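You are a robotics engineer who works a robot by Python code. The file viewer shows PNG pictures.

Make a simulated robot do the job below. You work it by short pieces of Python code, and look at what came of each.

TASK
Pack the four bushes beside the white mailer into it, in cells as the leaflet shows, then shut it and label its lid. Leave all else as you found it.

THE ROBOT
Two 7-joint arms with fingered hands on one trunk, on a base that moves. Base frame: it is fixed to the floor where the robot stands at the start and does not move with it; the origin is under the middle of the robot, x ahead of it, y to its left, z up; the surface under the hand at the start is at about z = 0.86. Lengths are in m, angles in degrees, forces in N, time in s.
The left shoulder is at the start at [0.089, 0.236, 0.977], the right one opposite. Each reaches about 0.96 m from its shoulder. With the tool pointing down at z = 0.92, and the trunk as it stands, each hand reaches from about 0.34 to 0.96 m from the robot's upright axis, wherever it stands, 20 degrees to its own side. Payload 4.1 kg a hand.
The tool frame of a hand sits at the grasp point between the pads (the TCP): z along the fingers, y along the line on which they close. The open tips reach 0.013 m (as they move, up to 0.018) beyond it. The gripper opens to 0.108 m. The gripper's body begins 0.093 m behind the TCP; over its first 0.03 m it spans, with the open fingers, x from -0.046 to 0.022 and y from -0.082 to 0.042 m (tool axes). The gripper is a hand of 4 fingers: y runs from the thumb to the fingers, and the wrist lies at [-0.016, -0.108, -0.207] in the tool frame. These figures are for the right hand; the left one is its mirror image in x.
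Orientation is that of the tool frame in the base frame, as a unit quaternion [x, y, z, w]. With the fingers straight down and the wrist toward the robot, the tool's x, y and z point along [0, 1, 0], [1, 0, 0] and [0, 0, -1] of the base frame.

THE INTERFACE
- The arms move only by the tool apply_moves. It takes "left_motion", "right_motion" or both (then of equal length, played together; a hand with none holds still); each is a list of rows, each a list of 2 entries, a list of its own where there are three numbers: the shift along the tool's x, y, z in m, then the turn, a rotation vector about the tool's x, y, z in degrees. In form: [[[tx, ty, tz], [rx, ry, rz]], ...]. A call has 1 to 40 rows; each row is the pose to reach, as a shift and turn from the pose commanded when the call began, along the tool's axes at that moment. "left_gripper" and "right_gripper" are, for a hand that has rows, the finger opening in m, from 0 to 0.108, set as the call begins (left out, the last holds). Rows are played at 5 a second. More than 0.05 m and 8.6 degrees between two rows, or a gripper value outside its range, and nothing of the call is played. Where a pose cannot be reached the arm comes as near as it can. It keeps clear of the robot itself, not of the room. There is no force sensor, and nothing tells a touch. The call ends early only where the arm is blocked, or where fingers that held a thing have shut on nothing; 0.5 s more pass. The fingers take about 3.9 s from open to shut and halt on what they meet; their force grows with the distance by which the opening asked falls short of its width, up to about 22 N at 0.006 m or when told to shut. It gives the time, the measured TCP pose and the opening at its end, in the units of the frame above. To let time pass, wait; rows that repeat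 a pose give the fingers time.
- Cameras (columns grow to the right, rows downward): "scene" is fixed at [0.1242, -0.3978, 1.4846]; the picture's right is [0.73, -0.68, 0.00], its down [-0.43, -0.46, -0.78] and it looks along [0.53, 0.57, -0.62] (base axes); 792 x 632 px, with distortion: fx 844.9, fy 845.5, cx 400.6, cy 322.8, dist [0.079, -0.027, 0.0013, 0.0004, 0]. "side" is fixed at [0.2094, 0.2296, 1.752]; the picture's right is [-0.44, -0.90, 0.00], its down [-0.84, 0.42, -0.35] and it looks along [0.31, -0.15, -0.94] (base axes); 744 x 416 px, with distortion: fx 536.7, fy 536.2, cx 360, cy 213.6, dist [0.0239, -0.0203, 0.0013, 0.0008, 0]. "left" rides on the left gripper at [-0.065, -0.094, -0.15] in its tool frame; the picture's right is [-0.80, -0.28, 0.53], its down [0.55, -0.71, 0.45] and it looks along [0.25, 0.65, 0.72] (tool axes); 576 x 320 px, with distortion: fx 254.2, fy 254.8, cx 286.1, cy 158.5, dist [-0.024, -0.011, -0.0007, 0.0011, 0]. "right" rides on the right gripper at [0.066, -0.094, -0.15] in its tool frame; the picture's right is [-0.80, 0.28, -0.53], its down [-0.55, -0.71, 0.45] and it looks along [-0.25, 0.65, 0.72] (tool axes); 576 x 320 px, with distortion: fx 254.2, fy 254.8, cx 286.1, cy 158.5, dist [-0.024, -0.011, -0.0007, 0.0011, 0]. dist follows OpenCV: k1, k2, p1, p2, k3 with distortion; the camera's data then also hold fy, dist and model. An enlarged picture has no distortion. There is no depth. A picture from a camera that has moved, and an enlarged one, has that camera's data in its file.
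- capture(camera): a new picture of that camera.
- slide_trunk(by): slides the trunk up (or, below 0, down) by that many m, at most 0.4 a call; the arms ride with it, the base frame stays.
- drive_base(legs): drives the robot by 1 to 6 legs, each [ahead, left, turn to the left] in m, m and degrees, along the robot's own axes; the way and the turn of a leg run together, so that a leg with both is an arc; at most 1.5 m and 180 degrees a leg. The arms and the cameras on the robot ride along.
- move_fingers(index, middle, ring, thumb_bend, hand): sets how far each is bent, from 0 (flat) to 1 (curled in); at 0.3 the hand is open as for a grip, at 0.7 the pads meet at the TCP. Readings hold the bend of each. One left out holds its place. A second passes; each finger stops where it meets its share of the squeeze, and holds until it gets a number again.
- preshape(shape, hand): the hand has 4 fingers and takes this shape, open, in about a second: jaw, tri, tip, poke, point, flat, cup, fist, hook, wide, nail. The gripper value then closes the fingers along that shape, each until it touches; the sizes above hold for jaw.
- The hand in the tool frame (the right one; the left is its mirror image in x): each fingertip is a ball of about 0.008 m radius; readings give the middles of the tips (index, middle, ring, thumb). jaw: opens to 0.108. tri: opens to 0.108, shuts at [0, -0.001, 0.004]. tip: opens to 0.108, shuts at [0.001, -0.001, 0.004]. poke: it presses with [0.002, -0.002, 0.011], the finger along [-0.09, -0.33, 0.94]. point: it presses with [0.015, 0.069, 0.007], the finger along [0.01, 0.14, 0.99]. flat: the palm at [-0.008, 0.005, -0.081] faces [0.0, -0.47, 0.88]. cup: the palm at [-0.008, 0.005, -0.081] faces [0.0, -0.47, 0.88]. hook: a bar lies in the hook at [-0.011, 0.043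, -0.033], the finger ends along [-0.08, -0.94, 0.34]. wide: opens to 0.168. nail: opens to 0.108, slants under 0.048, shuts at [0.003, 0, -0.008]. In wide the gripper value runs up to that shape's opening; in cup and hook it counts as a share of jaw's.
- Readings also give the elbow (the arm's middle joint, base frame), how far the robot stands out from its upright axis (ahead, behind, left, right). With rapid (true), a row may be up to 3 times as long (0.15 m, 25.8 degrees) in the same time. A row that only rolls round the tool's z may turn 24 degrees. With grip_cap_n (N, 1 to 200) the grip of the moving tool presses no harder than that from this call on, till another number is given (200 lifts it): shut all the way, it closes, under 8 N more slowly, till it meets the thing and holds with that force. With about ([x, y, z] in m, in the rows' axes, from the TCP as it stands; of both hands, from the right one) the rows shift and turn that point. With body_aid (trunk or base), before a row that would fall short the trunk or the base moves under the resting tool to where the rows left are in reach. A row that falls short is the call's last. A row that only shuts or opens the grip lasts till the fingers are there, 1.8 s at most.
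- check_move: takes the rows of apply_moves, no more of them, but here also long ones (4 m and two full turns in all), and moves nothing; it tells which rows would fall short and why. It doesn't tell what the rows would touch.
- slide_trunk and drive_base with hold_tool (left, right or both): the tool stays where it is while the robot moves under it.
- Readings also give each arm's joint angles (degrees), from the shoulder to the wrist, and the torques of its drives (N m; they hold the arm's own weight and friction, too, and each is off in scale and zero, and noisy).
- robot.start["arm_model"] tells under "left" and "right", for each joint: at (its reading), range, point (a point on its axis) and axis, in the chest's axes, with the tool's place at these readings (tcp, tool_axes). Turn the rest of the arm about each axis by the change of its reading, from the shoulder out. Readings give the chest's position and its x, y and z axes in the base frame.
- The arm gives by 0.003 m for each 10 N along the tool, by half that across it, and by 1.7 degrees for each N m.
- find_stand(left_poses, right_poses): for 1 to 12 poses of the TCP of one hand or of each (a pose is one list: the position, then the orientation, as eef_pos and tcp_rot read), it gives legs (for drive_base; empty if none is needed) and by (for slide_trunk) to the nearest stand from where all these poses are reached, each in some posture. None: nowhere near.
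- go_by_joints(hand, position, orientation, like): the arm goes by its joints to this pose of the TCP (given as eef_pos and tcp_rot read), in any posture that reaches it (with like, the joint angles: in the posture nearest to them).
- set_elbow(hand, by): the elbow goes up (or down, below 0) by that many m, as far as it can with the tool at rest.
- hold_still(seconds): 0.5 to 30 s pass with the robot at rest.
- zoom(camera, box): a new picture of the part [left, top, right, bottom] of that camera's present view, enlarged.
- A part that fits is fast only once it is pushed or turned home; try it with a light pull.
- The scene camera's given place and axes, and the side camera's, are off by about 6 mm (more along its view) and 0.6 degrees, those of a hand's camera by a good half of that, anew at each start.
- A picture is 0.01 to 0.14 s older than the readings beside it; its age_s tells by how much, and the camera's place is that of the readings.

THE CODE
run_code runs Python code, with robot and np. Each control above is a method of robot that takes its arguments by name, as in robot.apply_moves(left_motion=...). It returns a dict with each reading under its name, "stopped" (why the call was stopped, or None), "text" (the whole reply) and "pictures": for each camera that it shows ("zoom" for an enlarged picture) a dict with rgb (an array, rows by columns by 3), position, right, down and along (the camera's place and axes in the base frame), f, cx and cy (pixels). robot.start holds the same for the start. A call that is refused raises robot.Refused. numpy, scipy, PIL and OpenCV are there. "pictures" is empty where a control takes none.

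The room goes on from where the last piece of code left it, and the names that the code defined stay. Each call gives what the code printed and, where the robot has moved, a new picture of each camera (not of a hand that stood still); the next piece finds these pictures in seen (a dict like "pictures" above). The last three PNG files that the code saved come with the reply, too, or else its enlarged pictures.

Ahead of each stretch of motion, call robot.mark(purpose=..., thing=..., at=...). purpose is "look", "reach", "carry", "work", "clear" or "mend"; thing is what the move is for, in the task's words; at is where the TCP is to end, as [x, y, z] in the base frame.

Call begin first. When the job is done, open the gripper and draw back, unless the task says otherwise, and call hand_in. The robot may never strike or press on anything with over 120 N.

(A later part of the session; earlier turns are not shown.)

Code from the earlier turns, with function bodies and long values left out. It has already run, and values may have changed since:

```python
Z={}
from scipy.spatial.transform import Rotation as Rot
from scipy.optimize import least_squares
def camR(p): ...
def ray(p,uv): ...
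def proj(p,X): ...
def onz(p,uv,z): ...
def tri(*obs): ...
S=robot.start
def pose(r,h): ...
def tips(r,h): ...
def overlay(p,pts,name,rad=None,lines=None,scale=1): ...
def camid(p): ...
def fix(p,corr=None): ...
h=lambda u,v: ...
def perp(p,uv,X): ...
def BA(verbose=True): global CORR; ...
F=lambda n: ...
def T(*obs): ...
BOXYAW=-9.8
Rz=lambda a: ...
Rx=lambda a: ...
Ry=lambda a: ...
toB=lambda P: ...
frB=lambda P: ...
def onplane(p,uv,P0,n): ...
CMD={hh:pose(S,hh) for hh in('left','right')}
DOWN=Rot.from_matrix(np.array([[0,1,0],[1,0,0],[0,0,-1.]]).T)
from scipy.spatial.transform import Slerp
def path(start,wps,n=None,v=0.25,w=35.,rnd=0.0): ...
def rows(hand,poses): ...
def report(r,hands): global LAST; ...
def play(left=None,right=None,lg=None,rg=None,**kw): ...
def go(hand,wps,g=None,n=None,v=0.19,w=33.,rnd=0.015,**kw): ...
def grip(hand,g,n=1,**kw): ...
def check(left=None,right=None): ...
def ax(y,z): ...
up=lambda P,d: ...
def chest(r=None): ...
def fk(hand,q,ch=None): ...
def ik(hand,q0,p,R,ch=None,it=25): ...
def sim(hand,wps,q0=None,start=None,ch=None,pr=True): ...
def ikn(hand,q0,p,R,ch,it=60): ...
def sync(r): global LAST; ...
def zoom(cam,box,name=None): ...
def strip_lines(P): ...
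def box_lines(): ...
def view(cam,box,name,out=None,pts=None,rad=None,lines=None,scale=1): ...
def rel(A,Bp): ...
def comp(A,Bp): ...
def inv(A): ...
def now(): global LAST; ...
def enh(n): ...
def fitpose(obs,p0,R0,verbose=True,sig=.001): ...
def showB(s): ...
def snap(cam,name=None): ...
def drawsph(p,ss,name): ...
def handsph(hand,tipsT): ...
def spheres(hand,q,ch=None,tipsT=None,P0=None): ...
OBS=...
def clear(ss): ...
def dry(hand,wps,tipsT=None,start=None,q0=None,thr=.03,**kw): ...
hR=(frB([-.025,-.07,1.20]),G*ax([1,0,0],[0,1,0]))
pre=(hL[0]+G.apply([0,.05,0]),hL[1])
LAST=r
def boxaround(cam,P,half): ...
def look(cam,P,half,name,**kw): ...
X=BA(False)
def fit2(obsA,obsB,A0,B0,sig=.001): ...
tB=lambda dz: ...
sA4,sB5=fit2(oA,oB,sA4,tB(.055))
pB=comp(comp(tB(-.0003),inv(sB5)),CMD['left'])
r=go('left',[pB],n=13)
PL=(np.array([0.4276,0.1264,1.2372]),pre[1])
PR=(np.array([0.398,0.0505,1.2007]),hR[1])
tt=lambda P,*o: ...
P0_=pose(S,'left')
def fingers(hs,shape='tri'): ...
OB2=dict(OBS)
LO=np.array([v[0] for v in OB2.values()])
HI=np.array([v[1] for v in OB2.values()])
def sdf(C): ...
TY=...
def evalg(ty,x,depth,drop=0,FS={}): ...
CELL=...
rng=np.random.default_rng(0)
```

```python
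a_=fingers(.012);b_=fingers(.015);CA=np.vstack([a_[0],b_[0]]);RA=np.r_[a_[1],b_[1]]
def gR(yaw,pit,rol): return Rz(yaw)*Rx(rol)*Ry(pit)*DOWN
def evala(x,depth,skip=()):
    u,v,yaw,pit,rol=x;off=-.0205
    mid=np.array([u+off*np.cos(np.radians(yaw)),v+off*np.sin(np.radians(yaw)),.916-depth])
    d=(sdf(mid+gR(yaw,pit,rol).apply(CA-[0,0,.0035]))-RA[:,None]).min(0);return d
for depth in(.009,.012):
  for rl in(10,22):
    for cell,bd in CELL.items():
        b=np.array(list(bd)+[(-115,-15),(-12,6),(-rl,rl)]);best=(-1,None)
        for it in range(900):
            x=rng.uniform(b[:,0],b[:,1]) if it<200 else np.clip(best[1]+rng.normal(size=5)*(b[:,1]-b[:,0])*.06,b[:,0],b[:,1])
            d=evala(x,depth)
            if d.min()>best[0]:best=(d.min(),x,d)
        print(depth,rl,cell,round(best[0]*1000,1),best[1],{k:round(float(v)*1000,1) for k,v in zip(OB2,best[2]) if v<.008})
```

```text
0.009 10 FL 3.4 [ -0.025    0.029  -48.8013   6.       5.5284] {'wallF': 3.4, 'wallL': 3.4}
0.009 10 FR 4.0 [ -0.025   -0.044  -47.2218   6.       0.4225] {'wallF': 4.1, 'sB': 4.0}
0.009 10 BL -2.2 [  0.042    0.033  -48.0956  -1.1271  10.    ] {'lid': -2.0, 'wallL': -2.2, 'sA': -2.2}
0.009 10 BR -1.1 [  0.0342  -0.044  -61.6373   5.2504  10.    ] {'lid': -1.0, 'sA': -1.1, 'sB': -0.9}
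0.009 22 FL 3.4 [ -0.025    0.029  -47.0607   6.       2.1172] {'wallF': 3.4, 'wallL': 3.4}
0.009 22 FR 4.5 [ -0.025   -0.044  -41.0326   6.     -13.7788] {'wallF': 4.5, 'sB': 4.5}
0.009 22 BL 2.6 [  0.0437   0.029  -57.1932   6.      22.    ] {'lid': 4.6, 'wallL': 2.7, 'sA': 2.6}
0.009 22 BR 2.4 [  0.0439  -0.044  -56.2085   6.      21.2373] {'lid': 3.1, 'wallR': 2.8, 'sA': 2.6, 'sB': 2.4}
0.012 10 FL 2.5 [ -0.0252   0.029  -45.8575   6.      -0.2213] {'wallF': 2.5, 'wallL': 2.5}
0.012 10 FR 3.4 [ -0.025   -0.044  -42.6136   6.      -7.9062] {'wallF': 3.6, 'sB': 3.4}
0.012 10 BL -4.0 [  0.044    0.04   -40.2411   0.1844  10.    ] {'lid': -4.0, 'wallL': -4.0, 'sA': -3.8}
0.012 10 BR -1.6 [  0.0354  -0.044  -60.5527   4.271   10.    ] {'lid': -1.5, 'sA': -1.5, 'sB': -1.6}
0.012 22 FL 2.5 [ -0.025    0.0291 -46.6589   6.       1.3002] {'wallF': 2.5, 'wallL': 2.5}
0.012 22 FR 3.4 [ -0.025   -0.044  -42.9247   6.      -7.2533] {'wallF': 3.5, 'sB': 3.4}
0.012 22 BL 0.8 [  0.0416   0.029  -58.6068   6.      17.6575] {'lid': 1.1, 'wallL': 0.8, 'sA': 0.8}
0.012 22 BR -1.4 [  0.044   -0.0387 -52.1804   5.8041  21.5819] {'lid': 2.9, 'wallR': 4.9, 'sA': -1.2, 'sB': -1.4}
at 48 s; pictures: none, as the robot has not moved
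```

```python
CMD['left']=(CMD['left'][0]+[-.0012,0,.001],CMD['left'][1])
BU={k:X['bush '+k] for k in('near','mid','farL','farR')};print(BU)
def gbush(top,yaw,pit,rol,depth=.011,off=-.0205):
    R=gR(yaw,pit,rol);mid=np.array(top)+Rz(yaw).apply([off,0,-depth])
    return mid-R.apply([0,0,.0035]),R
def circ(c,rad,R=None): return [np.array(c)+(R or Rot.identity()).apply([rad*np.cos(a),rad*np.sin(a),0]) for a in np.linspace(0,2*np.pi,37)]
g1=gbush([*BU['near'][:2],.9125],-25,2,0)
wp=[up(CMD['left'],.075),(frB([-.02,.20,.99]),Rz(-75)*DOWN),up(g1,.075),up(g1,.028)]
dry('left',wp,rnd=.025)
robot.mark(purpose='clear',thing='second divider strip',at=wp[0][0].tolist())
r=grip('left',0.022,n=1)
robot.mark(purpose='reach',thing='first bush',at=g1[0].tolist())
r=go('left',wp,rnd=.025)
print(r['left_fingertips'],r['left_elbow'])
def lookbush(top,n):
    ln=[circ(top,.024),circ(top,.021)]
    look('left',top,.06,'L'+n,lines=ln,pts=tips(LAST,'left')[[0,1,3]],rad=.0075,scale=2)
    look('scene',top,.06,'sc'+n,lines=ln,pts=tips(LAST,'left')[[0,1,3]],rad=.0075)
lookbush(BU['near'],'10')
look('side',frB([0,0,.91]),.09,'si10',lines=strip_lines(sA4)+strip_lines(tB(0)),scale=2)
```

```text
{'near': array([0.7384, 0.4744, 0.9148]), 'mid': array([0.8021, 0.4411, 0.9147]), 'farL': array([0.8572, 0.5053, 0.9151]), 'farR': array([0.8674, 0.3995, 0.9145])}
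left q [ 54.  59. -37.  75.  69. -66.   7.] ikerr 0.0002 elbow [0.31 0.63 1.08] {'wallF': (0.0284, 'sph', 19, 'row', 0)}
t 50.0 left [0.4114 0.1165 0.9064] err mm [-0.1  0.1  0. ] deg [-0.05 -0.38 -0.11] w 0.0223 q [51.7, 43.4, -44.8, 120.0, 80.1, -68.9, -9.2]
t 55.1 left [0.7203 0.4844 0.9352] err mm [0.4 1.4 2.2] deg [-0.01  0.08 -0.26] w 0.0223 q [53.3, 59.8, -36.0, 76.6, 69.2, -67.0, 7.7]
[[-0.0092, 0.0193, 0.004], [0.0096, 0.0183, 0.0048], [0.0269, -0.0085, -0.0598], [0.0013, -0.02, 0.004]] [0.3084, 0.6363, 1.0817]
at 55 s; pictures: scene, left, side, L10.png, sc10.png, si10.png
```

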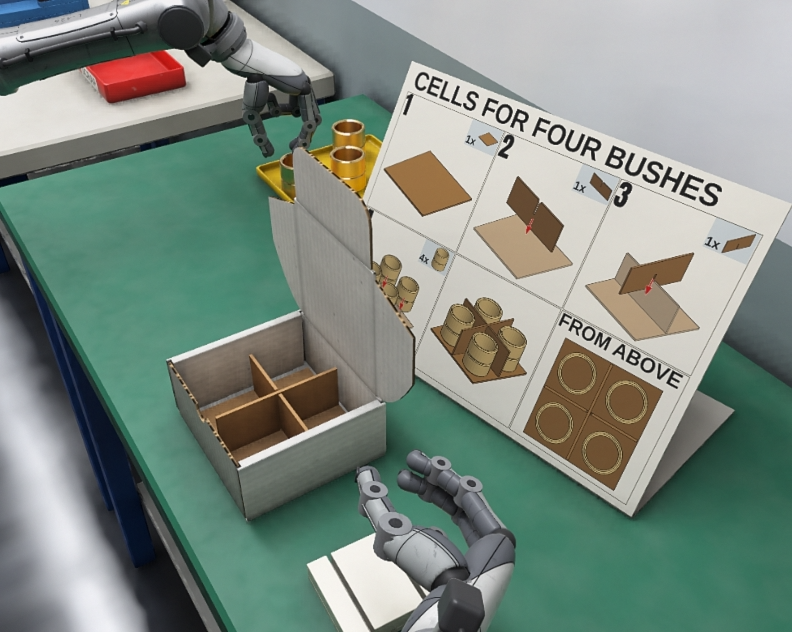

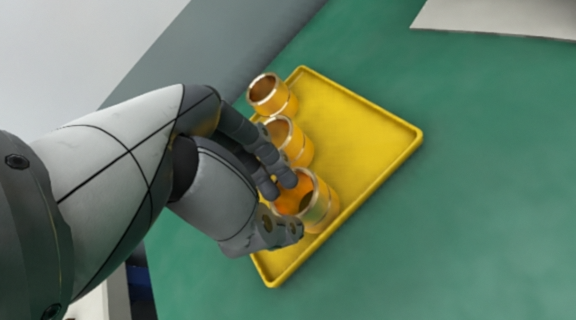

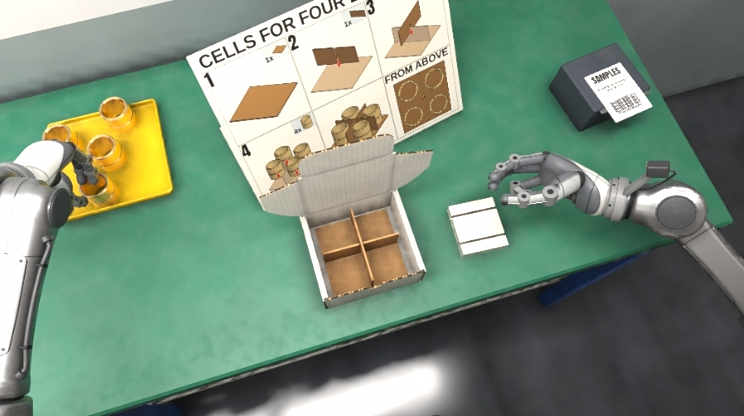

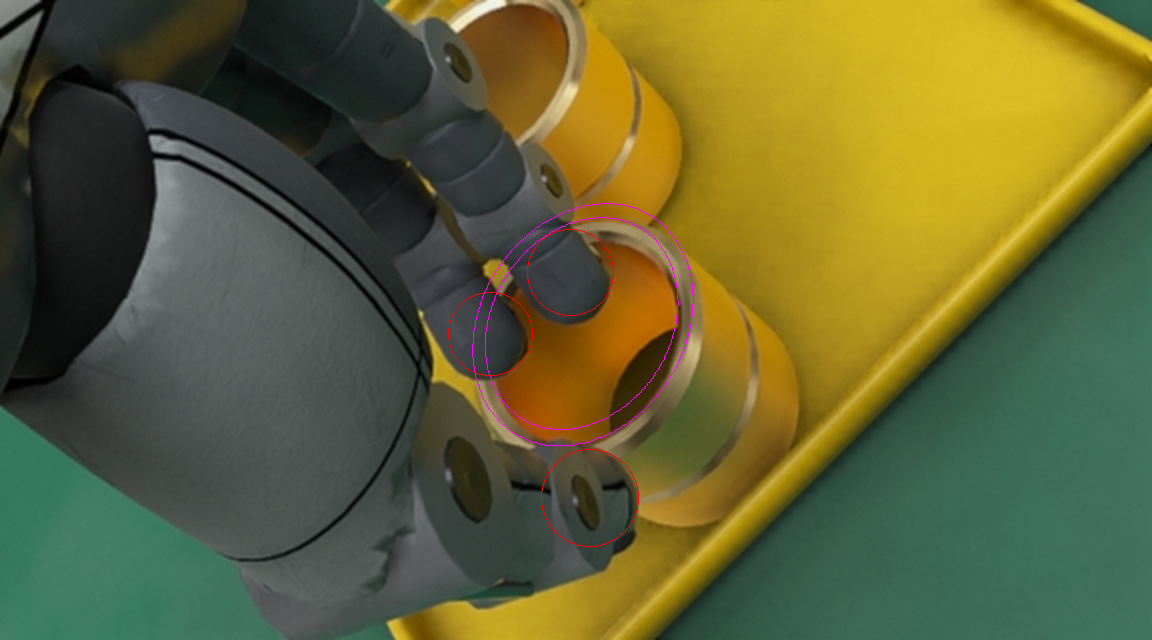

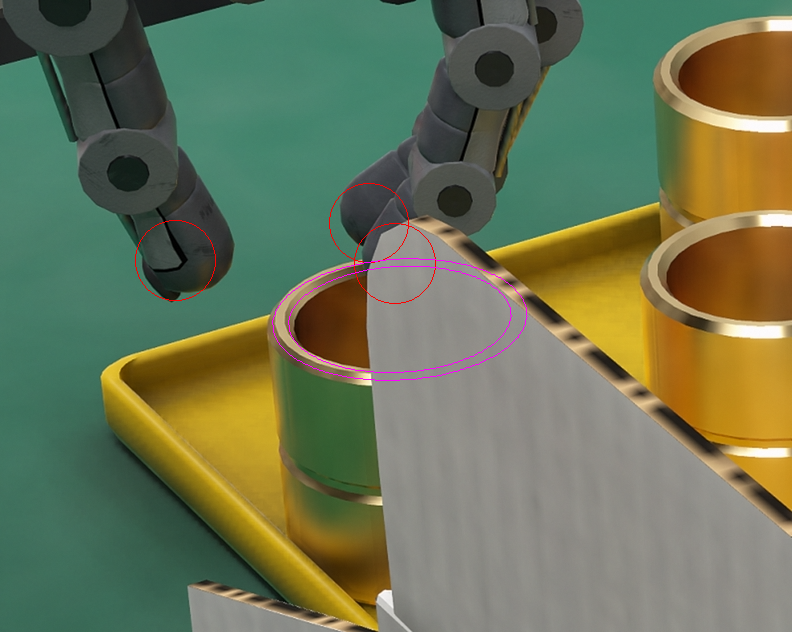

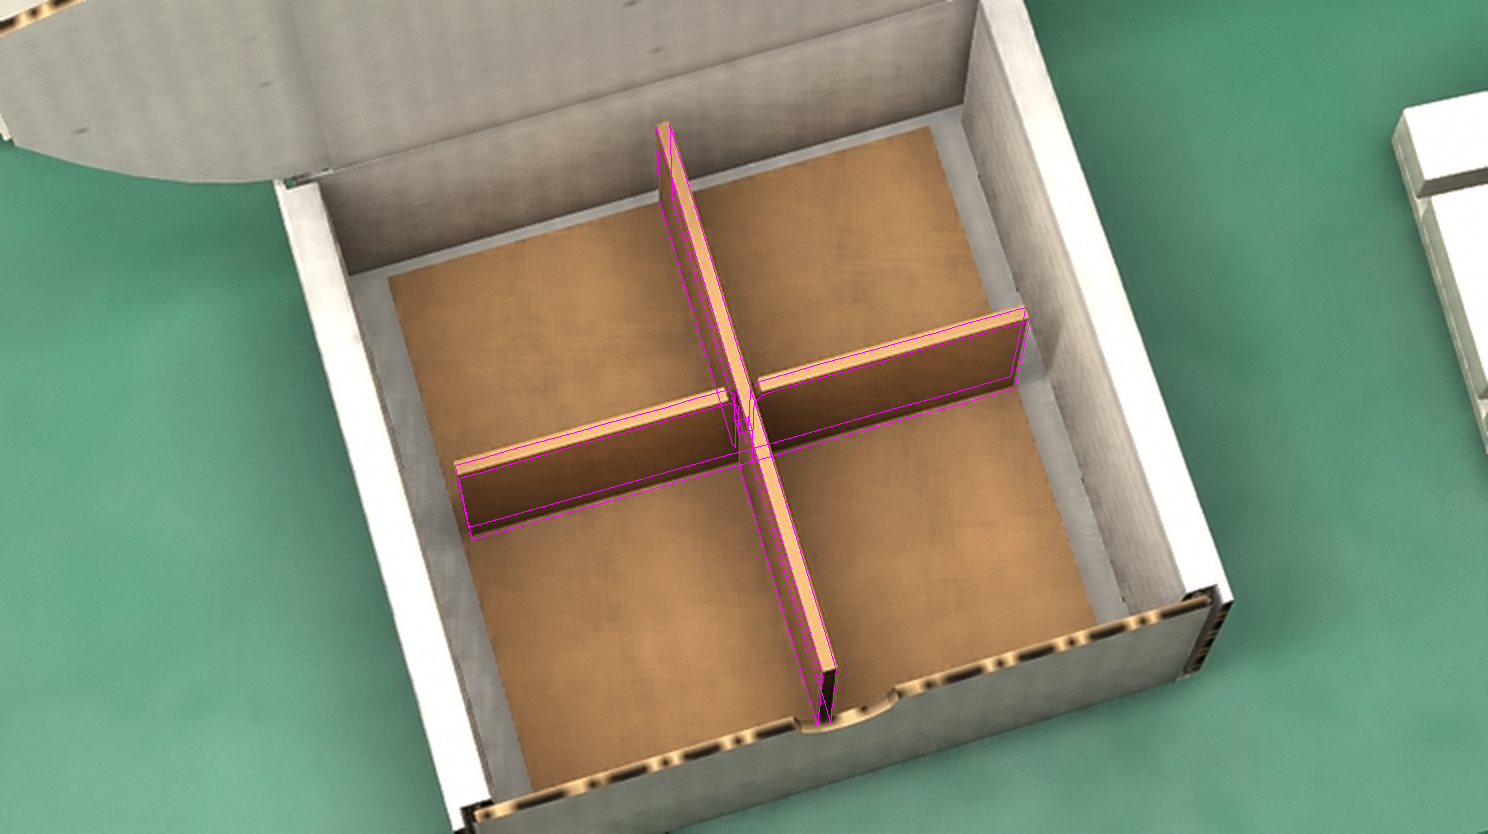

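```python
look('side',BU['near'],.05,'si10b',lines=[circ(BU['near'],.024),circ(BU['near'],.021)],pts=tips(LAST,'left')[[0,1,3]],rad=.0075)
uvs=proj(F('sc10'),BU['near'])[0]+[0,3]-[13,-10]
b,e=T(('sc10',uvs),('L10',h(586+3,336-4)));print(b,e,b-BU['near'])
print(onz(F('L10'),h(589,332),.912),onz(F('L10'),h(589,332),.913))
print('tray z',T(('L1a',h(432,609)),('bush_side',(224,390))))
```

```text
[0.7357 0.475  0.9129] [0.0002 0.0002] [-0.0027  0.0006 -0.0019]
[0.7366 0.475  0.912 ] [0.7359 0.475  0.913 ]
tray z (array([0.7221, 0.5581, 0.8773]), array([0.0014, 0.0014]))
at 55 s; pictures: si10b.png
```

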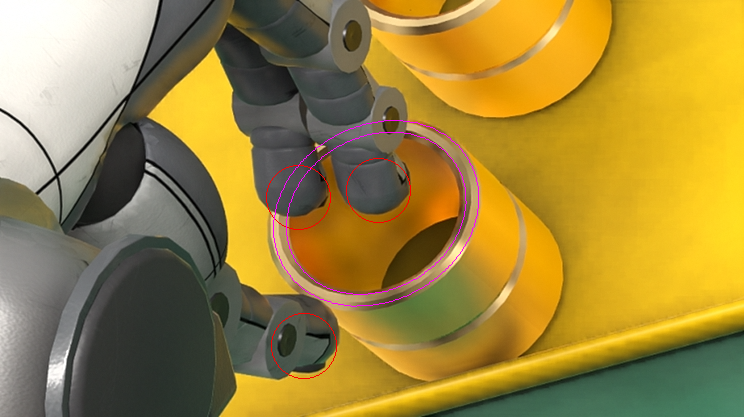

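```python
def relto(hand,P):
    """the command that moves the hand from its present reading to P"""
    return P[0]+CMD[hand][0]-pose(LAST,hand)[0],P[1]
top1=np.array([.7357,.475,.913])
g1=gbush(top1,-25,2,0,depth=.012)
c=relto('left',g1);c=(c[0]+[0,0,.001],c[1])
robot.mark(purpose='reach',thing='first bush',at=g1[0].tolist())
r=go('left',[up(c,.02),c],n=6,rnd=.003)
print(r['left_fingertips'])
look('left',top1,.06,'a')
r=grip('left',0.0,n=1,grip_cap_n=200)
print(r['left_fingertips']);P1=pose(r,'left')
look('left',top1,.06,'L11',lines=[circ(top1,.024),circ(top1-[0,0,.049],.025)],scale=2);look('side',top1,.05,'b')
```

```text
t 56.5 left [0.7171 0.4822 0.9065] err mm [ 0.2 -0.   3.2] deg [-0.18 -0.3  -0.16] w 0.022 q [50.7, 59.0, -36.2, 77.0, 67.8, -64.4, 7.8]
[[-0.0081, 0.0178, 0.0043], [0.0092, 0.0166, 0.0045], [0.0269, -0.0085, -0.0598], [0.0013, -0.02, 0.004]]
t 59.2 left [0.7171 0.484  0.9054] err mm [0.2 1.8 2.1] deg [-0.08  0.18 -0.16] w 0.0068 q [50.7, 59.0, -36.2, 76.9, 67.8, -64.5, 7.8]
[[-0.0085, 0.0145, 0.0043], [0.0101, 0.0113, 0.0037], [0.0269, -0.0059, -0.0706], [-0.0024, -0.0037, 0.0026]]
at 59 s; pictures: scene, left, side, a.png, L11.png, b.png
```

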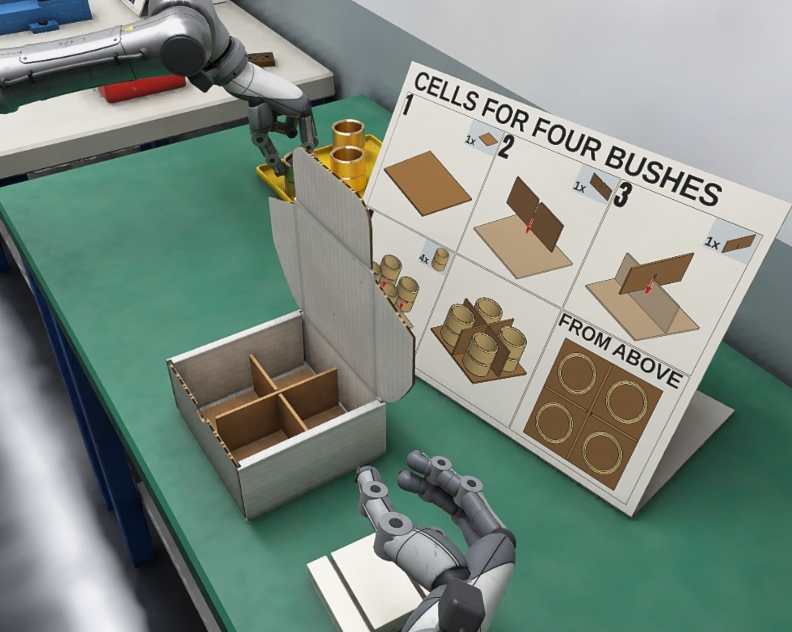

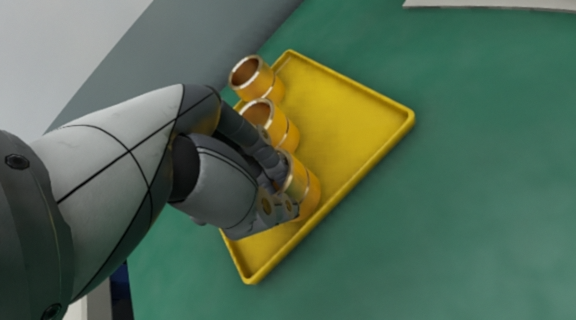

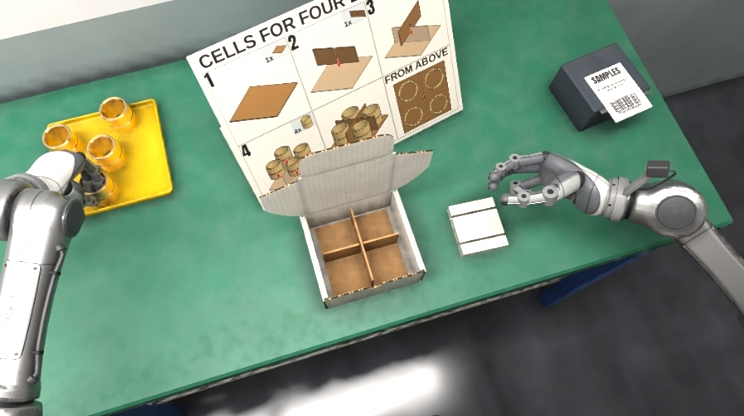

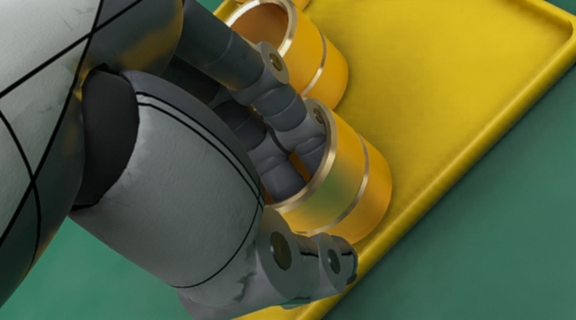

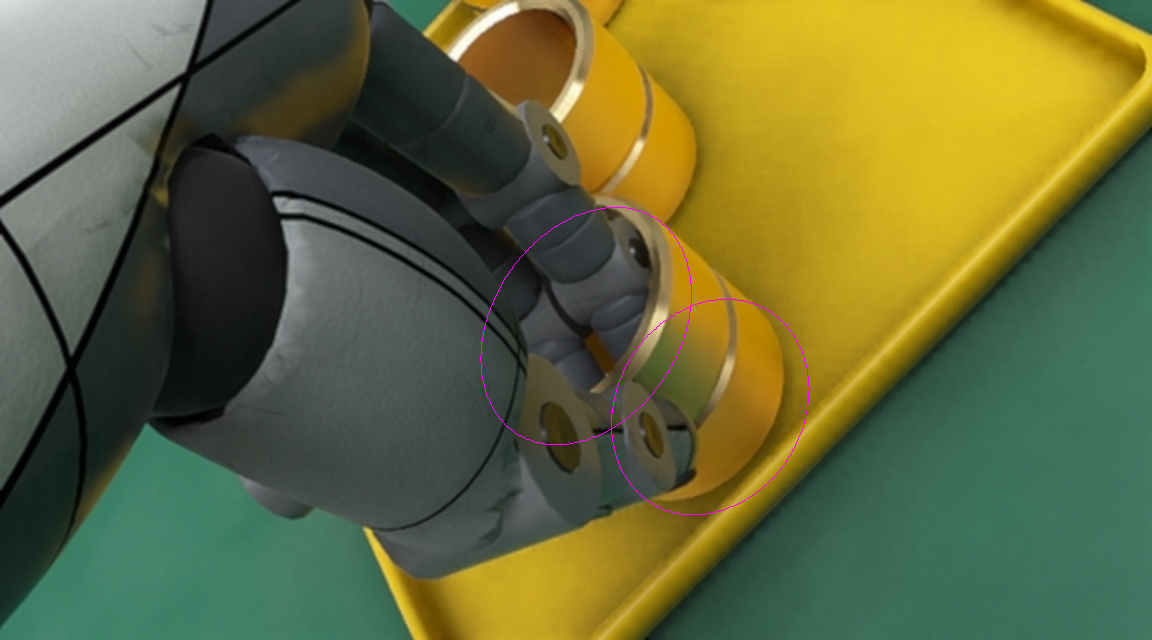

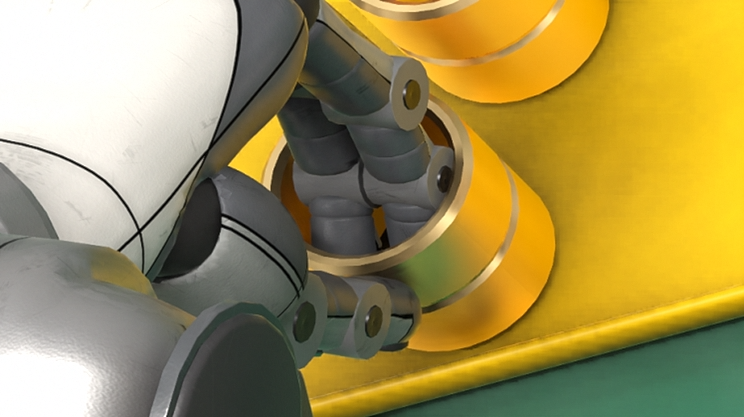

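```python
robot.mark(purpose='carry',thing='first bush, to the front right cell',at=frB([-.045,-.02,.908]).tolist())
r=go('left',[up(CMD['left'],.04)],n=5)
print(r['left_fingertips'])
b0=pose(r,'left')[0]+Rz(-25).apply([.027,0,.008])
look('left',b0-[0,0,.02],.06,'L12',scale=2);look('side',b0-[0,0,.02],.05,'si12',scale=2);look('scene',b0-[0,0,.01],.06,'sc12')
```

```text
t 60.7 left [0.7165 0.483  0.9455] err mm [-0.4  0.8  2.2] deg [-0.01  0.08 -0.26] w 0.0078 q [53.7, 60.3, -35.3, 77.8, 69.3, -68.5, 8.3]
[[-0.0086, 0.0147, 0.0045], [0.0101, 0.0113, 0.0037], [0.028, -0.004, -0.0713], [-0.0024, -0.0037, 0.0026]]
at 61 s; pictures: scene, left, side, L12.png, si12.png, sc12.png
```

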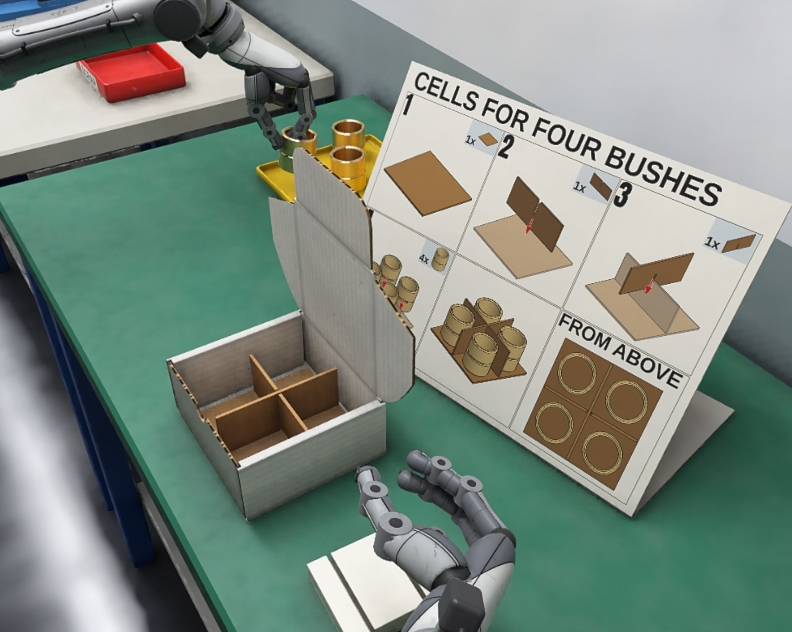

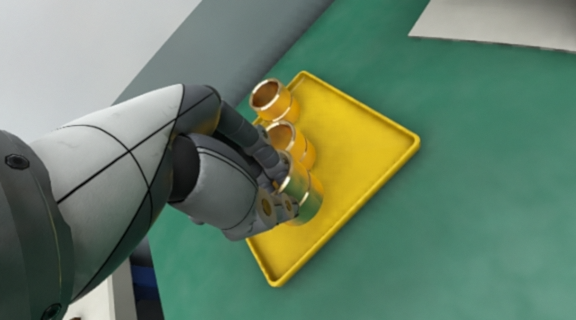

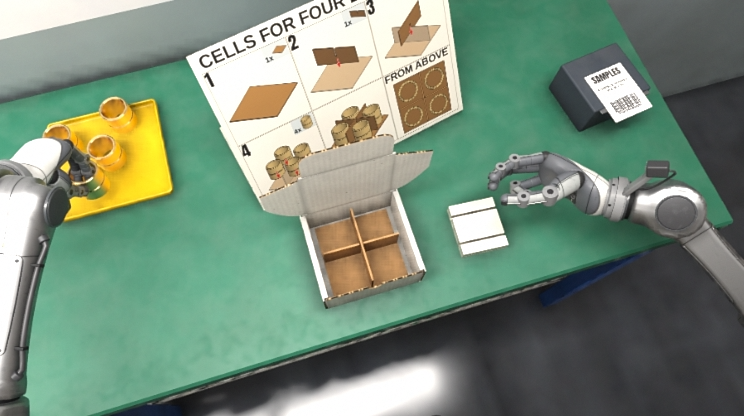

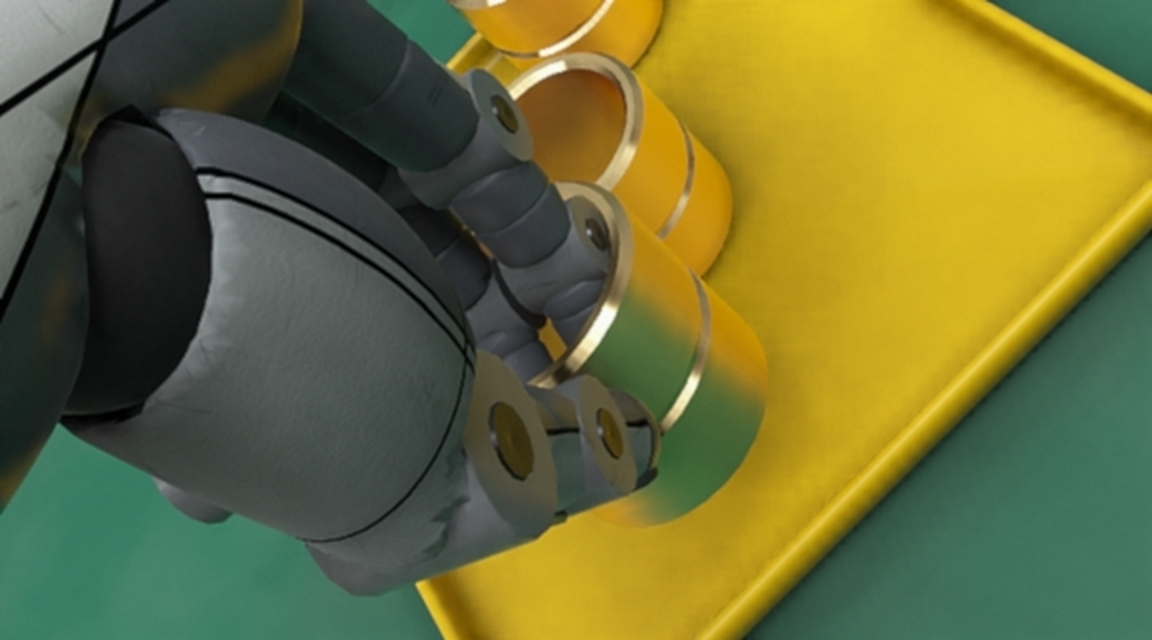

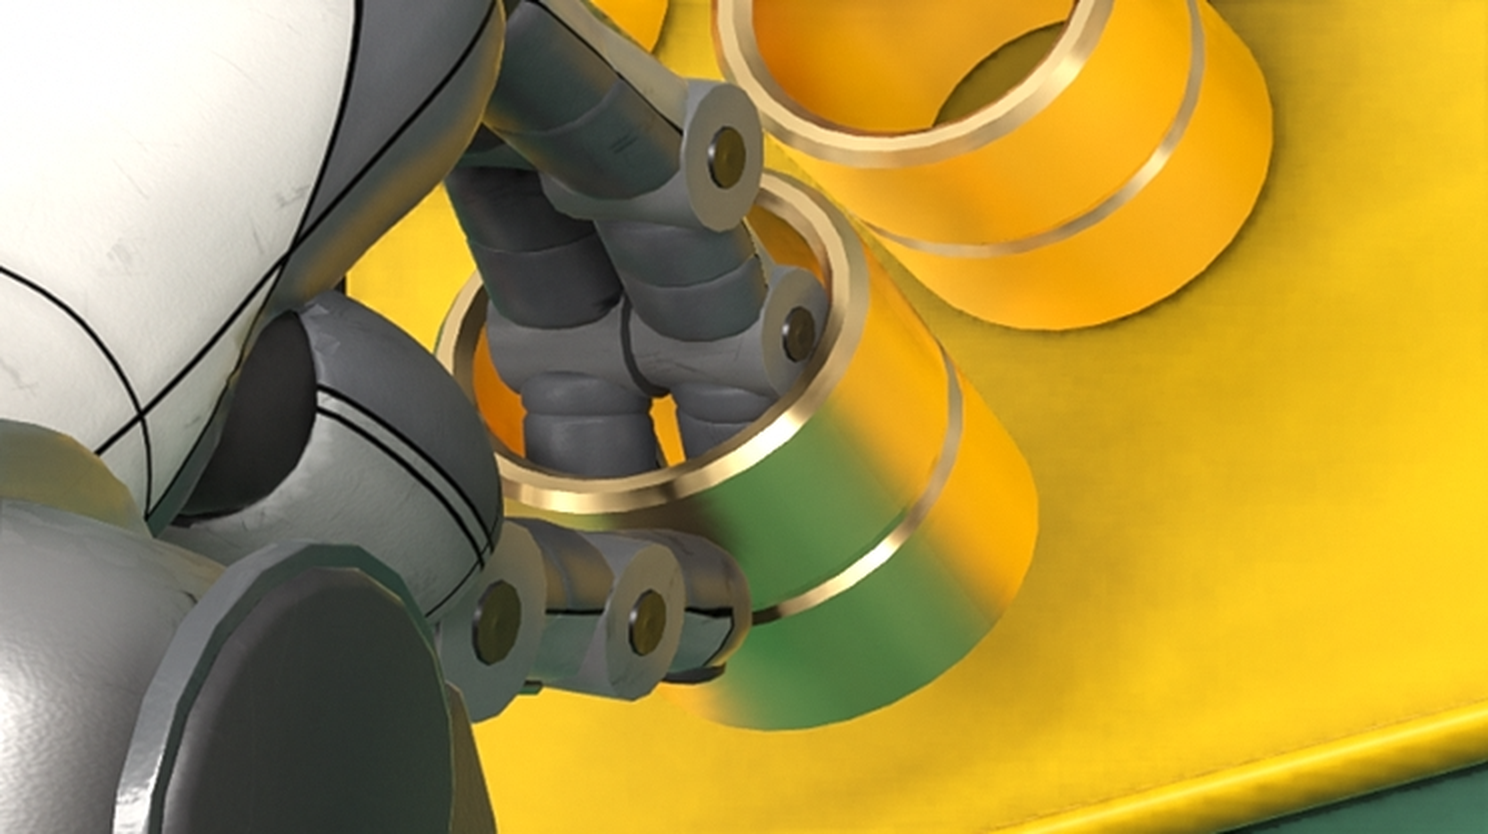

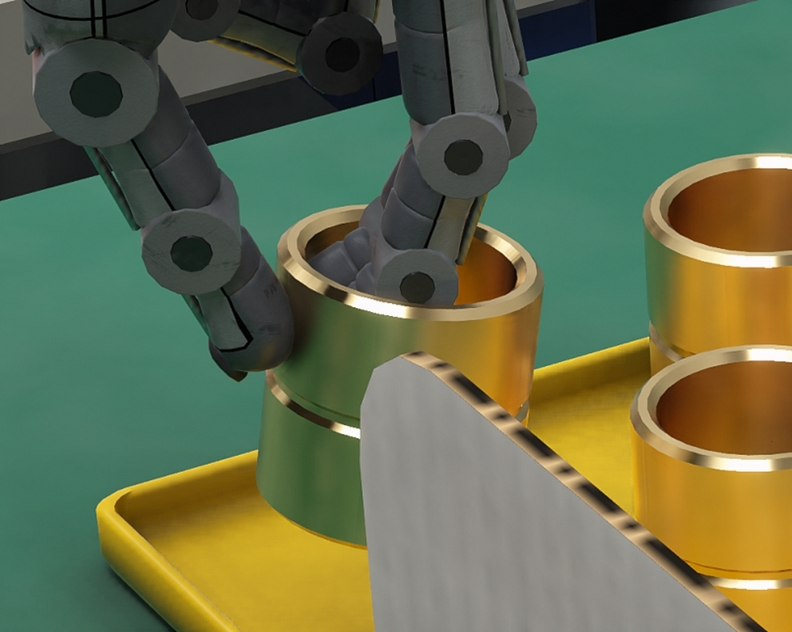

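```python
def fitbush(obs,top0,sig=.0015):
    """obs: (picture, [uv], radius, z below top); gives the top's centre and tilt"""
    names=sorted({o[0] for o in obs});Fs={a:F(a) for a in names};an=np.linspace(0,2*np.pi,721)
    def res(x):
        R=Rot.from_rotvec([x[3],x[4],0]);r=[]
        for a,uvs,rad,z in obs:
            i=names.index(a);p=Fs[a]
            c=proj(p,x[:3]+x[5+3*i:8+3*i]+R.apply(np.c_[rad*np.cos(an),rad*np.sin(an),0*an+z]));mm=((x[:3]-p['position'])@p['along'])/p['f']
            for uv in uvs:
                j=np.argmin(np.linalg.norm(c[:-1]-uv,axis=1));t=c[j+1]-c[j];t/=np.linalg.norm(t);d=np.array(uv)-c[j]
                r.append((t[0]*d[1]-t[1]*d[0])*mm/.0003)
        return np.r_[r,x[5:]/sig]
    s=least_squares(res,np.r_[top0,np.zeros(2+3*len(names))],x_scale=.002,diff_step=None)
    print('fit cost',round(s.cost,1),'top',s.x[:3],'tilt',np.degrees(s.x[3:5]),names,s.x[5:])
    return s.x[:3],Rot.from_rotvec([s.x[3],s.x[4],0])
hh_=lambda *a:[h(*u) for u in a]
bp=fitbush([('sc12',[(278,255),(330,297),(440,320),(520,309),(543,283),(510,238),(320,212)],.025,-.0015),('sc12',[(272,388),(310,418),(355,432)],.025,-.025),('sc12',[(262,495),(310,530),(360,544)],.025,-.0485),
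('si12',hh_((868,300),(810,420),(690,498),(580,515),(435,350),(780,172)),.025,-.0015),('si12',hh_((955,410),(890,545),(770,617)),.025,-.025),('si12',hh_((1038,520),(990,630),(900,698),(780,730)),.025,-.0485),
('L12',hh_((633,240),(612,325),(560,380),(590,183)),.025,-.0015),('L12',hh_((705,310),(692,380),(668,425)),.025,-.025),('L12',hh_((766,390),(730,475),(650,526)),.025,-.0485)],b0)
inb=rel(pose(LAST,'left'),(bp[0]-[.002,0,.001],bp[1]));print('bush top in tool',inb[0],'axis',inb[1].apply([0,0,-1]))
def placepose(inb,u,v,yaw,z=.916):
    """tool pose that has the bush upright with its top at (u,v,z) of the box, tool y heading at yaw in the box frame"""
    R=inb[1].inv();y=R.apply([0,1,0]);R=Rz(BOXYAW+yaw-np.degrees(np.arctan2(y[1],y[0])))*R
    return frB([u,v,z])-R.apply(inb[0]),R
p1=placepose(inb,-.030,-.037,-47);print(p1[0],toB(p1[0]))
wp=[up(CMD['left'],.04),(frB([-.03,.22,1.0]),p1[1]),up(p1,.09),up(p1,.075)]
wp=[(CMD['left'][0]+[-.04,0,.045],CMD['left'][1]),(frB([-.02,.24,1.0]),Slerp([0,1],Rot.concatenate([CMD['left'][1],p1[1]]))(.7)),up(p1,.085)]
dry('left',wp,rnd=.03);check(left=wp+[p1])
```

```text
fit cost 29.1 top [0.7444 0.4733 0.9532] tilt [3.7217 8.9404] ['L12', 'sc12', 'si12'] [-0.0014  0.0006 -0.0018  0.0004 -0.0007  0.001   0.0012  0.0001  0.0006]
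bush top in tool [ 0.0023  0.0273 -0.0077] axis [-0.007  -0.1324  0.9912]
[0.3835 0.1046 0.9048] [-0.0494 -0.0195  0.9048]
left q [ 56.  42. -48. 138.  47. -83.  48.] ikerr 0.0002 elbow [0.34 0.53 1.03] {}
every row is in reach
left fingertips at the last pose, as now bent (base frame): [[0.386, 0.088, 0.904], [0.399, 0.101, 0.903], [0.399, 0.131, 0.976], [0.38, 0.107, 0.903]]
at 61 s; pictures: scene, side
```

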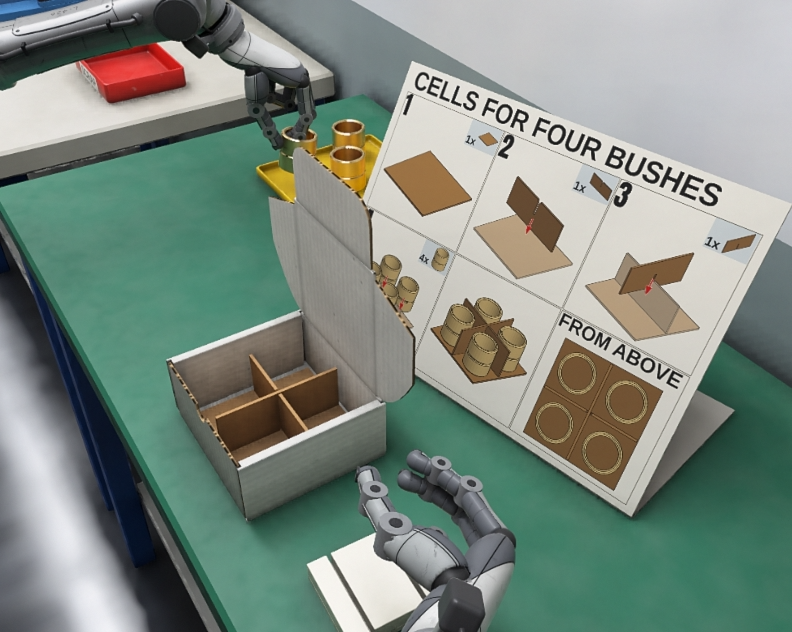

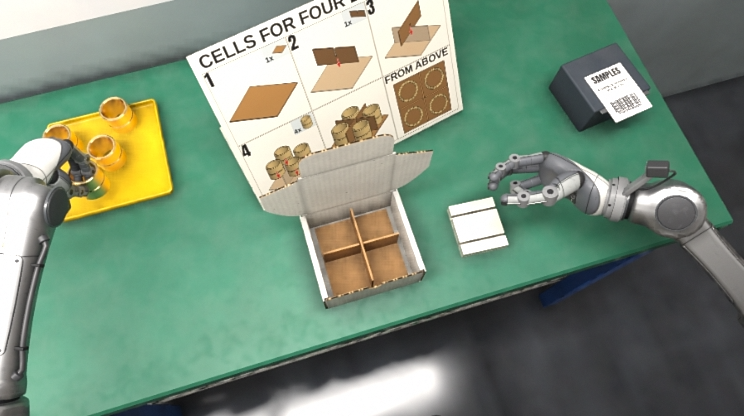

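```python
for pit in(-7.6,-2):
  for cell,bd in CELL.items():
        b=np.array(list(bd)+[(-115,-15),(pit,pit+.01),(-20,20) if cell[0]=='B' else (0,.01)]);best=(-1,None)
        for it in range(900):
            x=rng.uniform(b[:,0],b[:,1]) if it<200 else np.clip(best[1]+rng.normal(size=5)*(b[:,1]-b[:,0])*.06,b[:,0],b[:,1])
            d=evala(x,.012)
            if d.min()>best[0]:best=(d.min(),x,d)
        print(pit,cell,round(best[0]*1000,1),best[1],{k:round(float(v)*1000,1) for k,v in zip(OB2,best[2]) if v<.008})
print(inb[1].inv().apply(np.array(LAST['left_fingertips'])-inb[0]))
```

```text
-7.6 FL -3.6 [ -0.025    0.029  -45.7886  -7.5911   0.0031] {'wallF': -3.6, 'wallL': -3.6}
-7.6 FR -2.6 [ -0.025   -0.044  -47.9266  -7.5966   0.0096] {'wallF': -2.6, 'sB': -2.6}
-7.6 BL -3.4 [  0.044    0.029  -49.929   -7.5989  10.6724] {'lid': 3.3, 'wallL': -3.4, 'sA': -3.3}
-7.6 BR -2.8 [  0.044   -0.044  -50.4521  -7.5958   6.6096] {'lid': -1.9, 'sA': -2.8, 'sB': -2.8}
-2 FL -1.6 [ -0.025    0.029  -45.777   -1.9906   0.0081] {'wallF': -1.6, 'wallL': -1.6}
-2 FR -0.4 [ -0.025   -0.044  -47.6926  -1.9972   0.0072] {'wallF': -0.3, 'sB': -0.4}
-2 BL -1.4 [  0.044    0.0291 -54.9328  -1.9944  20.    ] {'wallL': -1.4, 'sA': -1.4}
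-2 BR -1.2 [  0.044   -0.044  -53.8811  -1.9907  16.1349] {'lid': 4.1, 'sA': -1.1, 'sB': -1.2}
[[-0.0144 -0.0052 -0.0138]
 [-0.0096  0.0132 -0.0133]
 [-0.0249  0.0397  0.0591]
 [-0.0285  0.0083 -0.0143]]
at 61 s; pictures: none, as the robot has not moved
```

```python
p1=placepose(inb,-.027,-.041,-47)
def mid_(A,Bq,t): return Slerp([0,1],Rot.concatenate([A,Bq]))(t)
wp=[(CMD['left'][0]+[-.04,0,.045],CMD['left'][1]),(frB([-.02,.24,1.0]),mid_(CMD['left'][1],p1[1],.7)),up(p1,.085)]
r=go('left',wp,rnd=.03)
def bushlines(P): return [circ(P[0]+P[1].apply([0,0,z]),.025,P[1]) for z in(-.0015,-.025,-.0485)]
def lookheld(n,inb):
    bp=comp(pose(LAST,'left'),inb);print('expected top',toB(bp[0]),LAST['left_fingertips'])
    for cam,nm in(('left','L'),('side','si'),('scene','sc')): look(cam,bp[0]-[0,0,.04],.065,nm+n,lines=bushlines(bp))
    return bp
bp=lookheld('13',inb)
```

```text
t 66.1 left [0.3858 0.0989 0.9899] err mm [ 0.1 -1.3  0.1] deg [-0.18 -0.38 -0.12] w 0.0082 q [56.7, 41.8, -48.9, 137.6, 46.9, -83.0, 48.8]
expected top [-0.0268 -0.0423  1.0013] [[-0.009, 0.0139, 0.0042], [0.0093, 0.0111, 0.0032], [0.028, -0.004, -0.0713], [-0.0018, -0.0052, 0.0018]]
at 66 s; pictures: scene, left, side, L13.png, si13.png, sc13.png
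```

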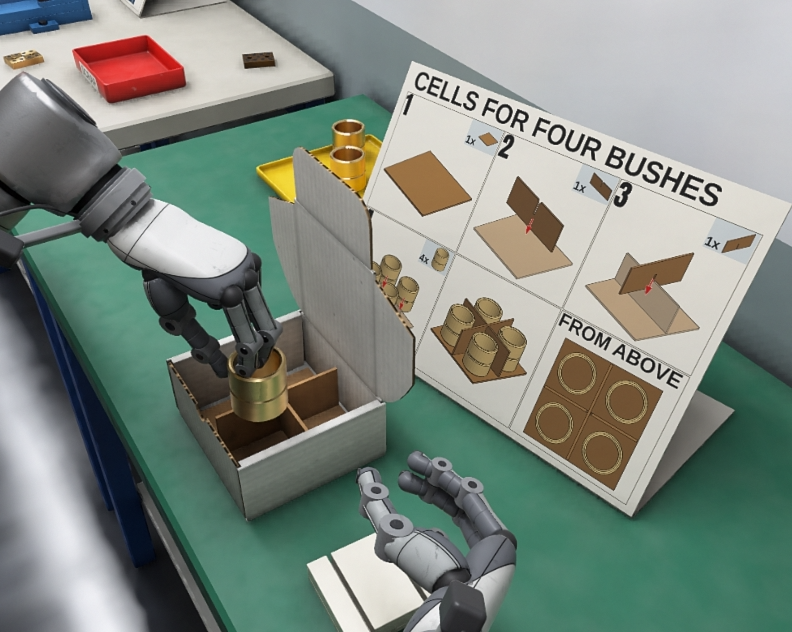

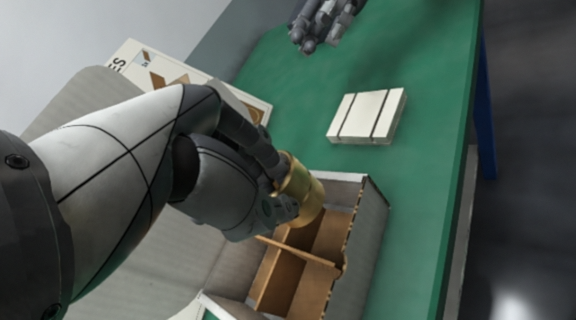

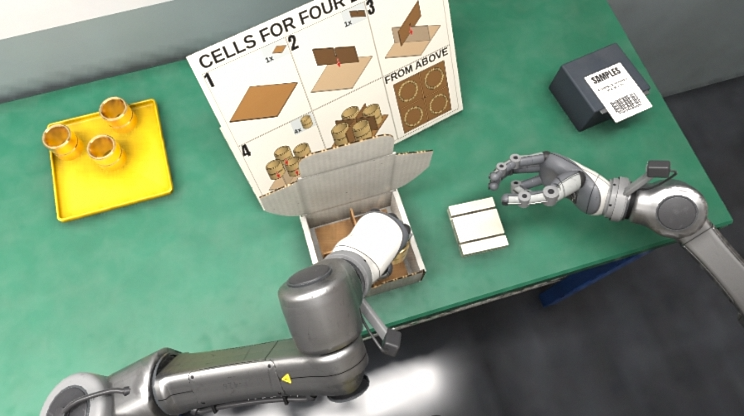

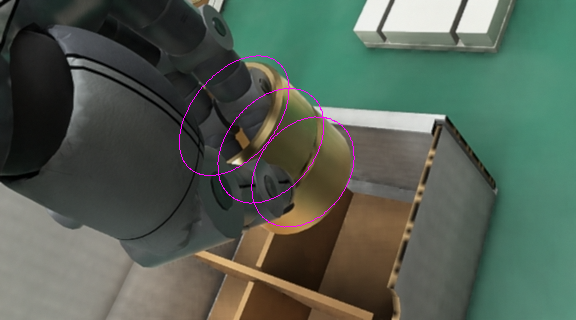

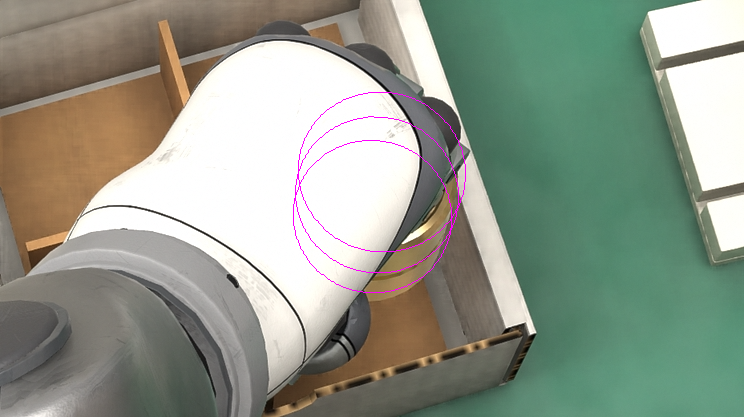

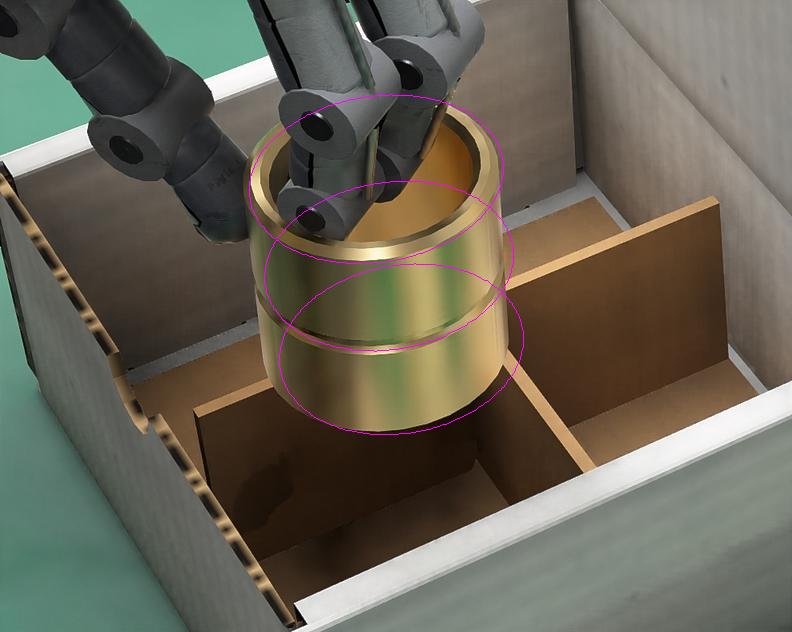

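```python
p1=(p1[0]+[0,.001,-.001],p1[1])
r=go('left',[up(p1,.015),p1],n=10,rnd=0)
bp=lookheld('14',inb)
```

```text
t 68.6 left [0.3861 0.1009 0.9063] err mm [ 0.4 -0.3  2.5] deg [-0.18 -0.38 -0.12] w 0.0089 q [47.0, 40.3, -55.3, 134.7, 34.6, -76.6, 45.2]
expected top [-0.0269 -0.0402  0.9177] [[-0.0088, 0.0141, 0.0033], [0.0086, 0.011, 0.0031], [0.028, -0.004, -0.0713], [-0.0025, -0.0055, 0.001]]
at 69 s; pictures: scene, left, side, L14.png, si14.png, sc14.png
```

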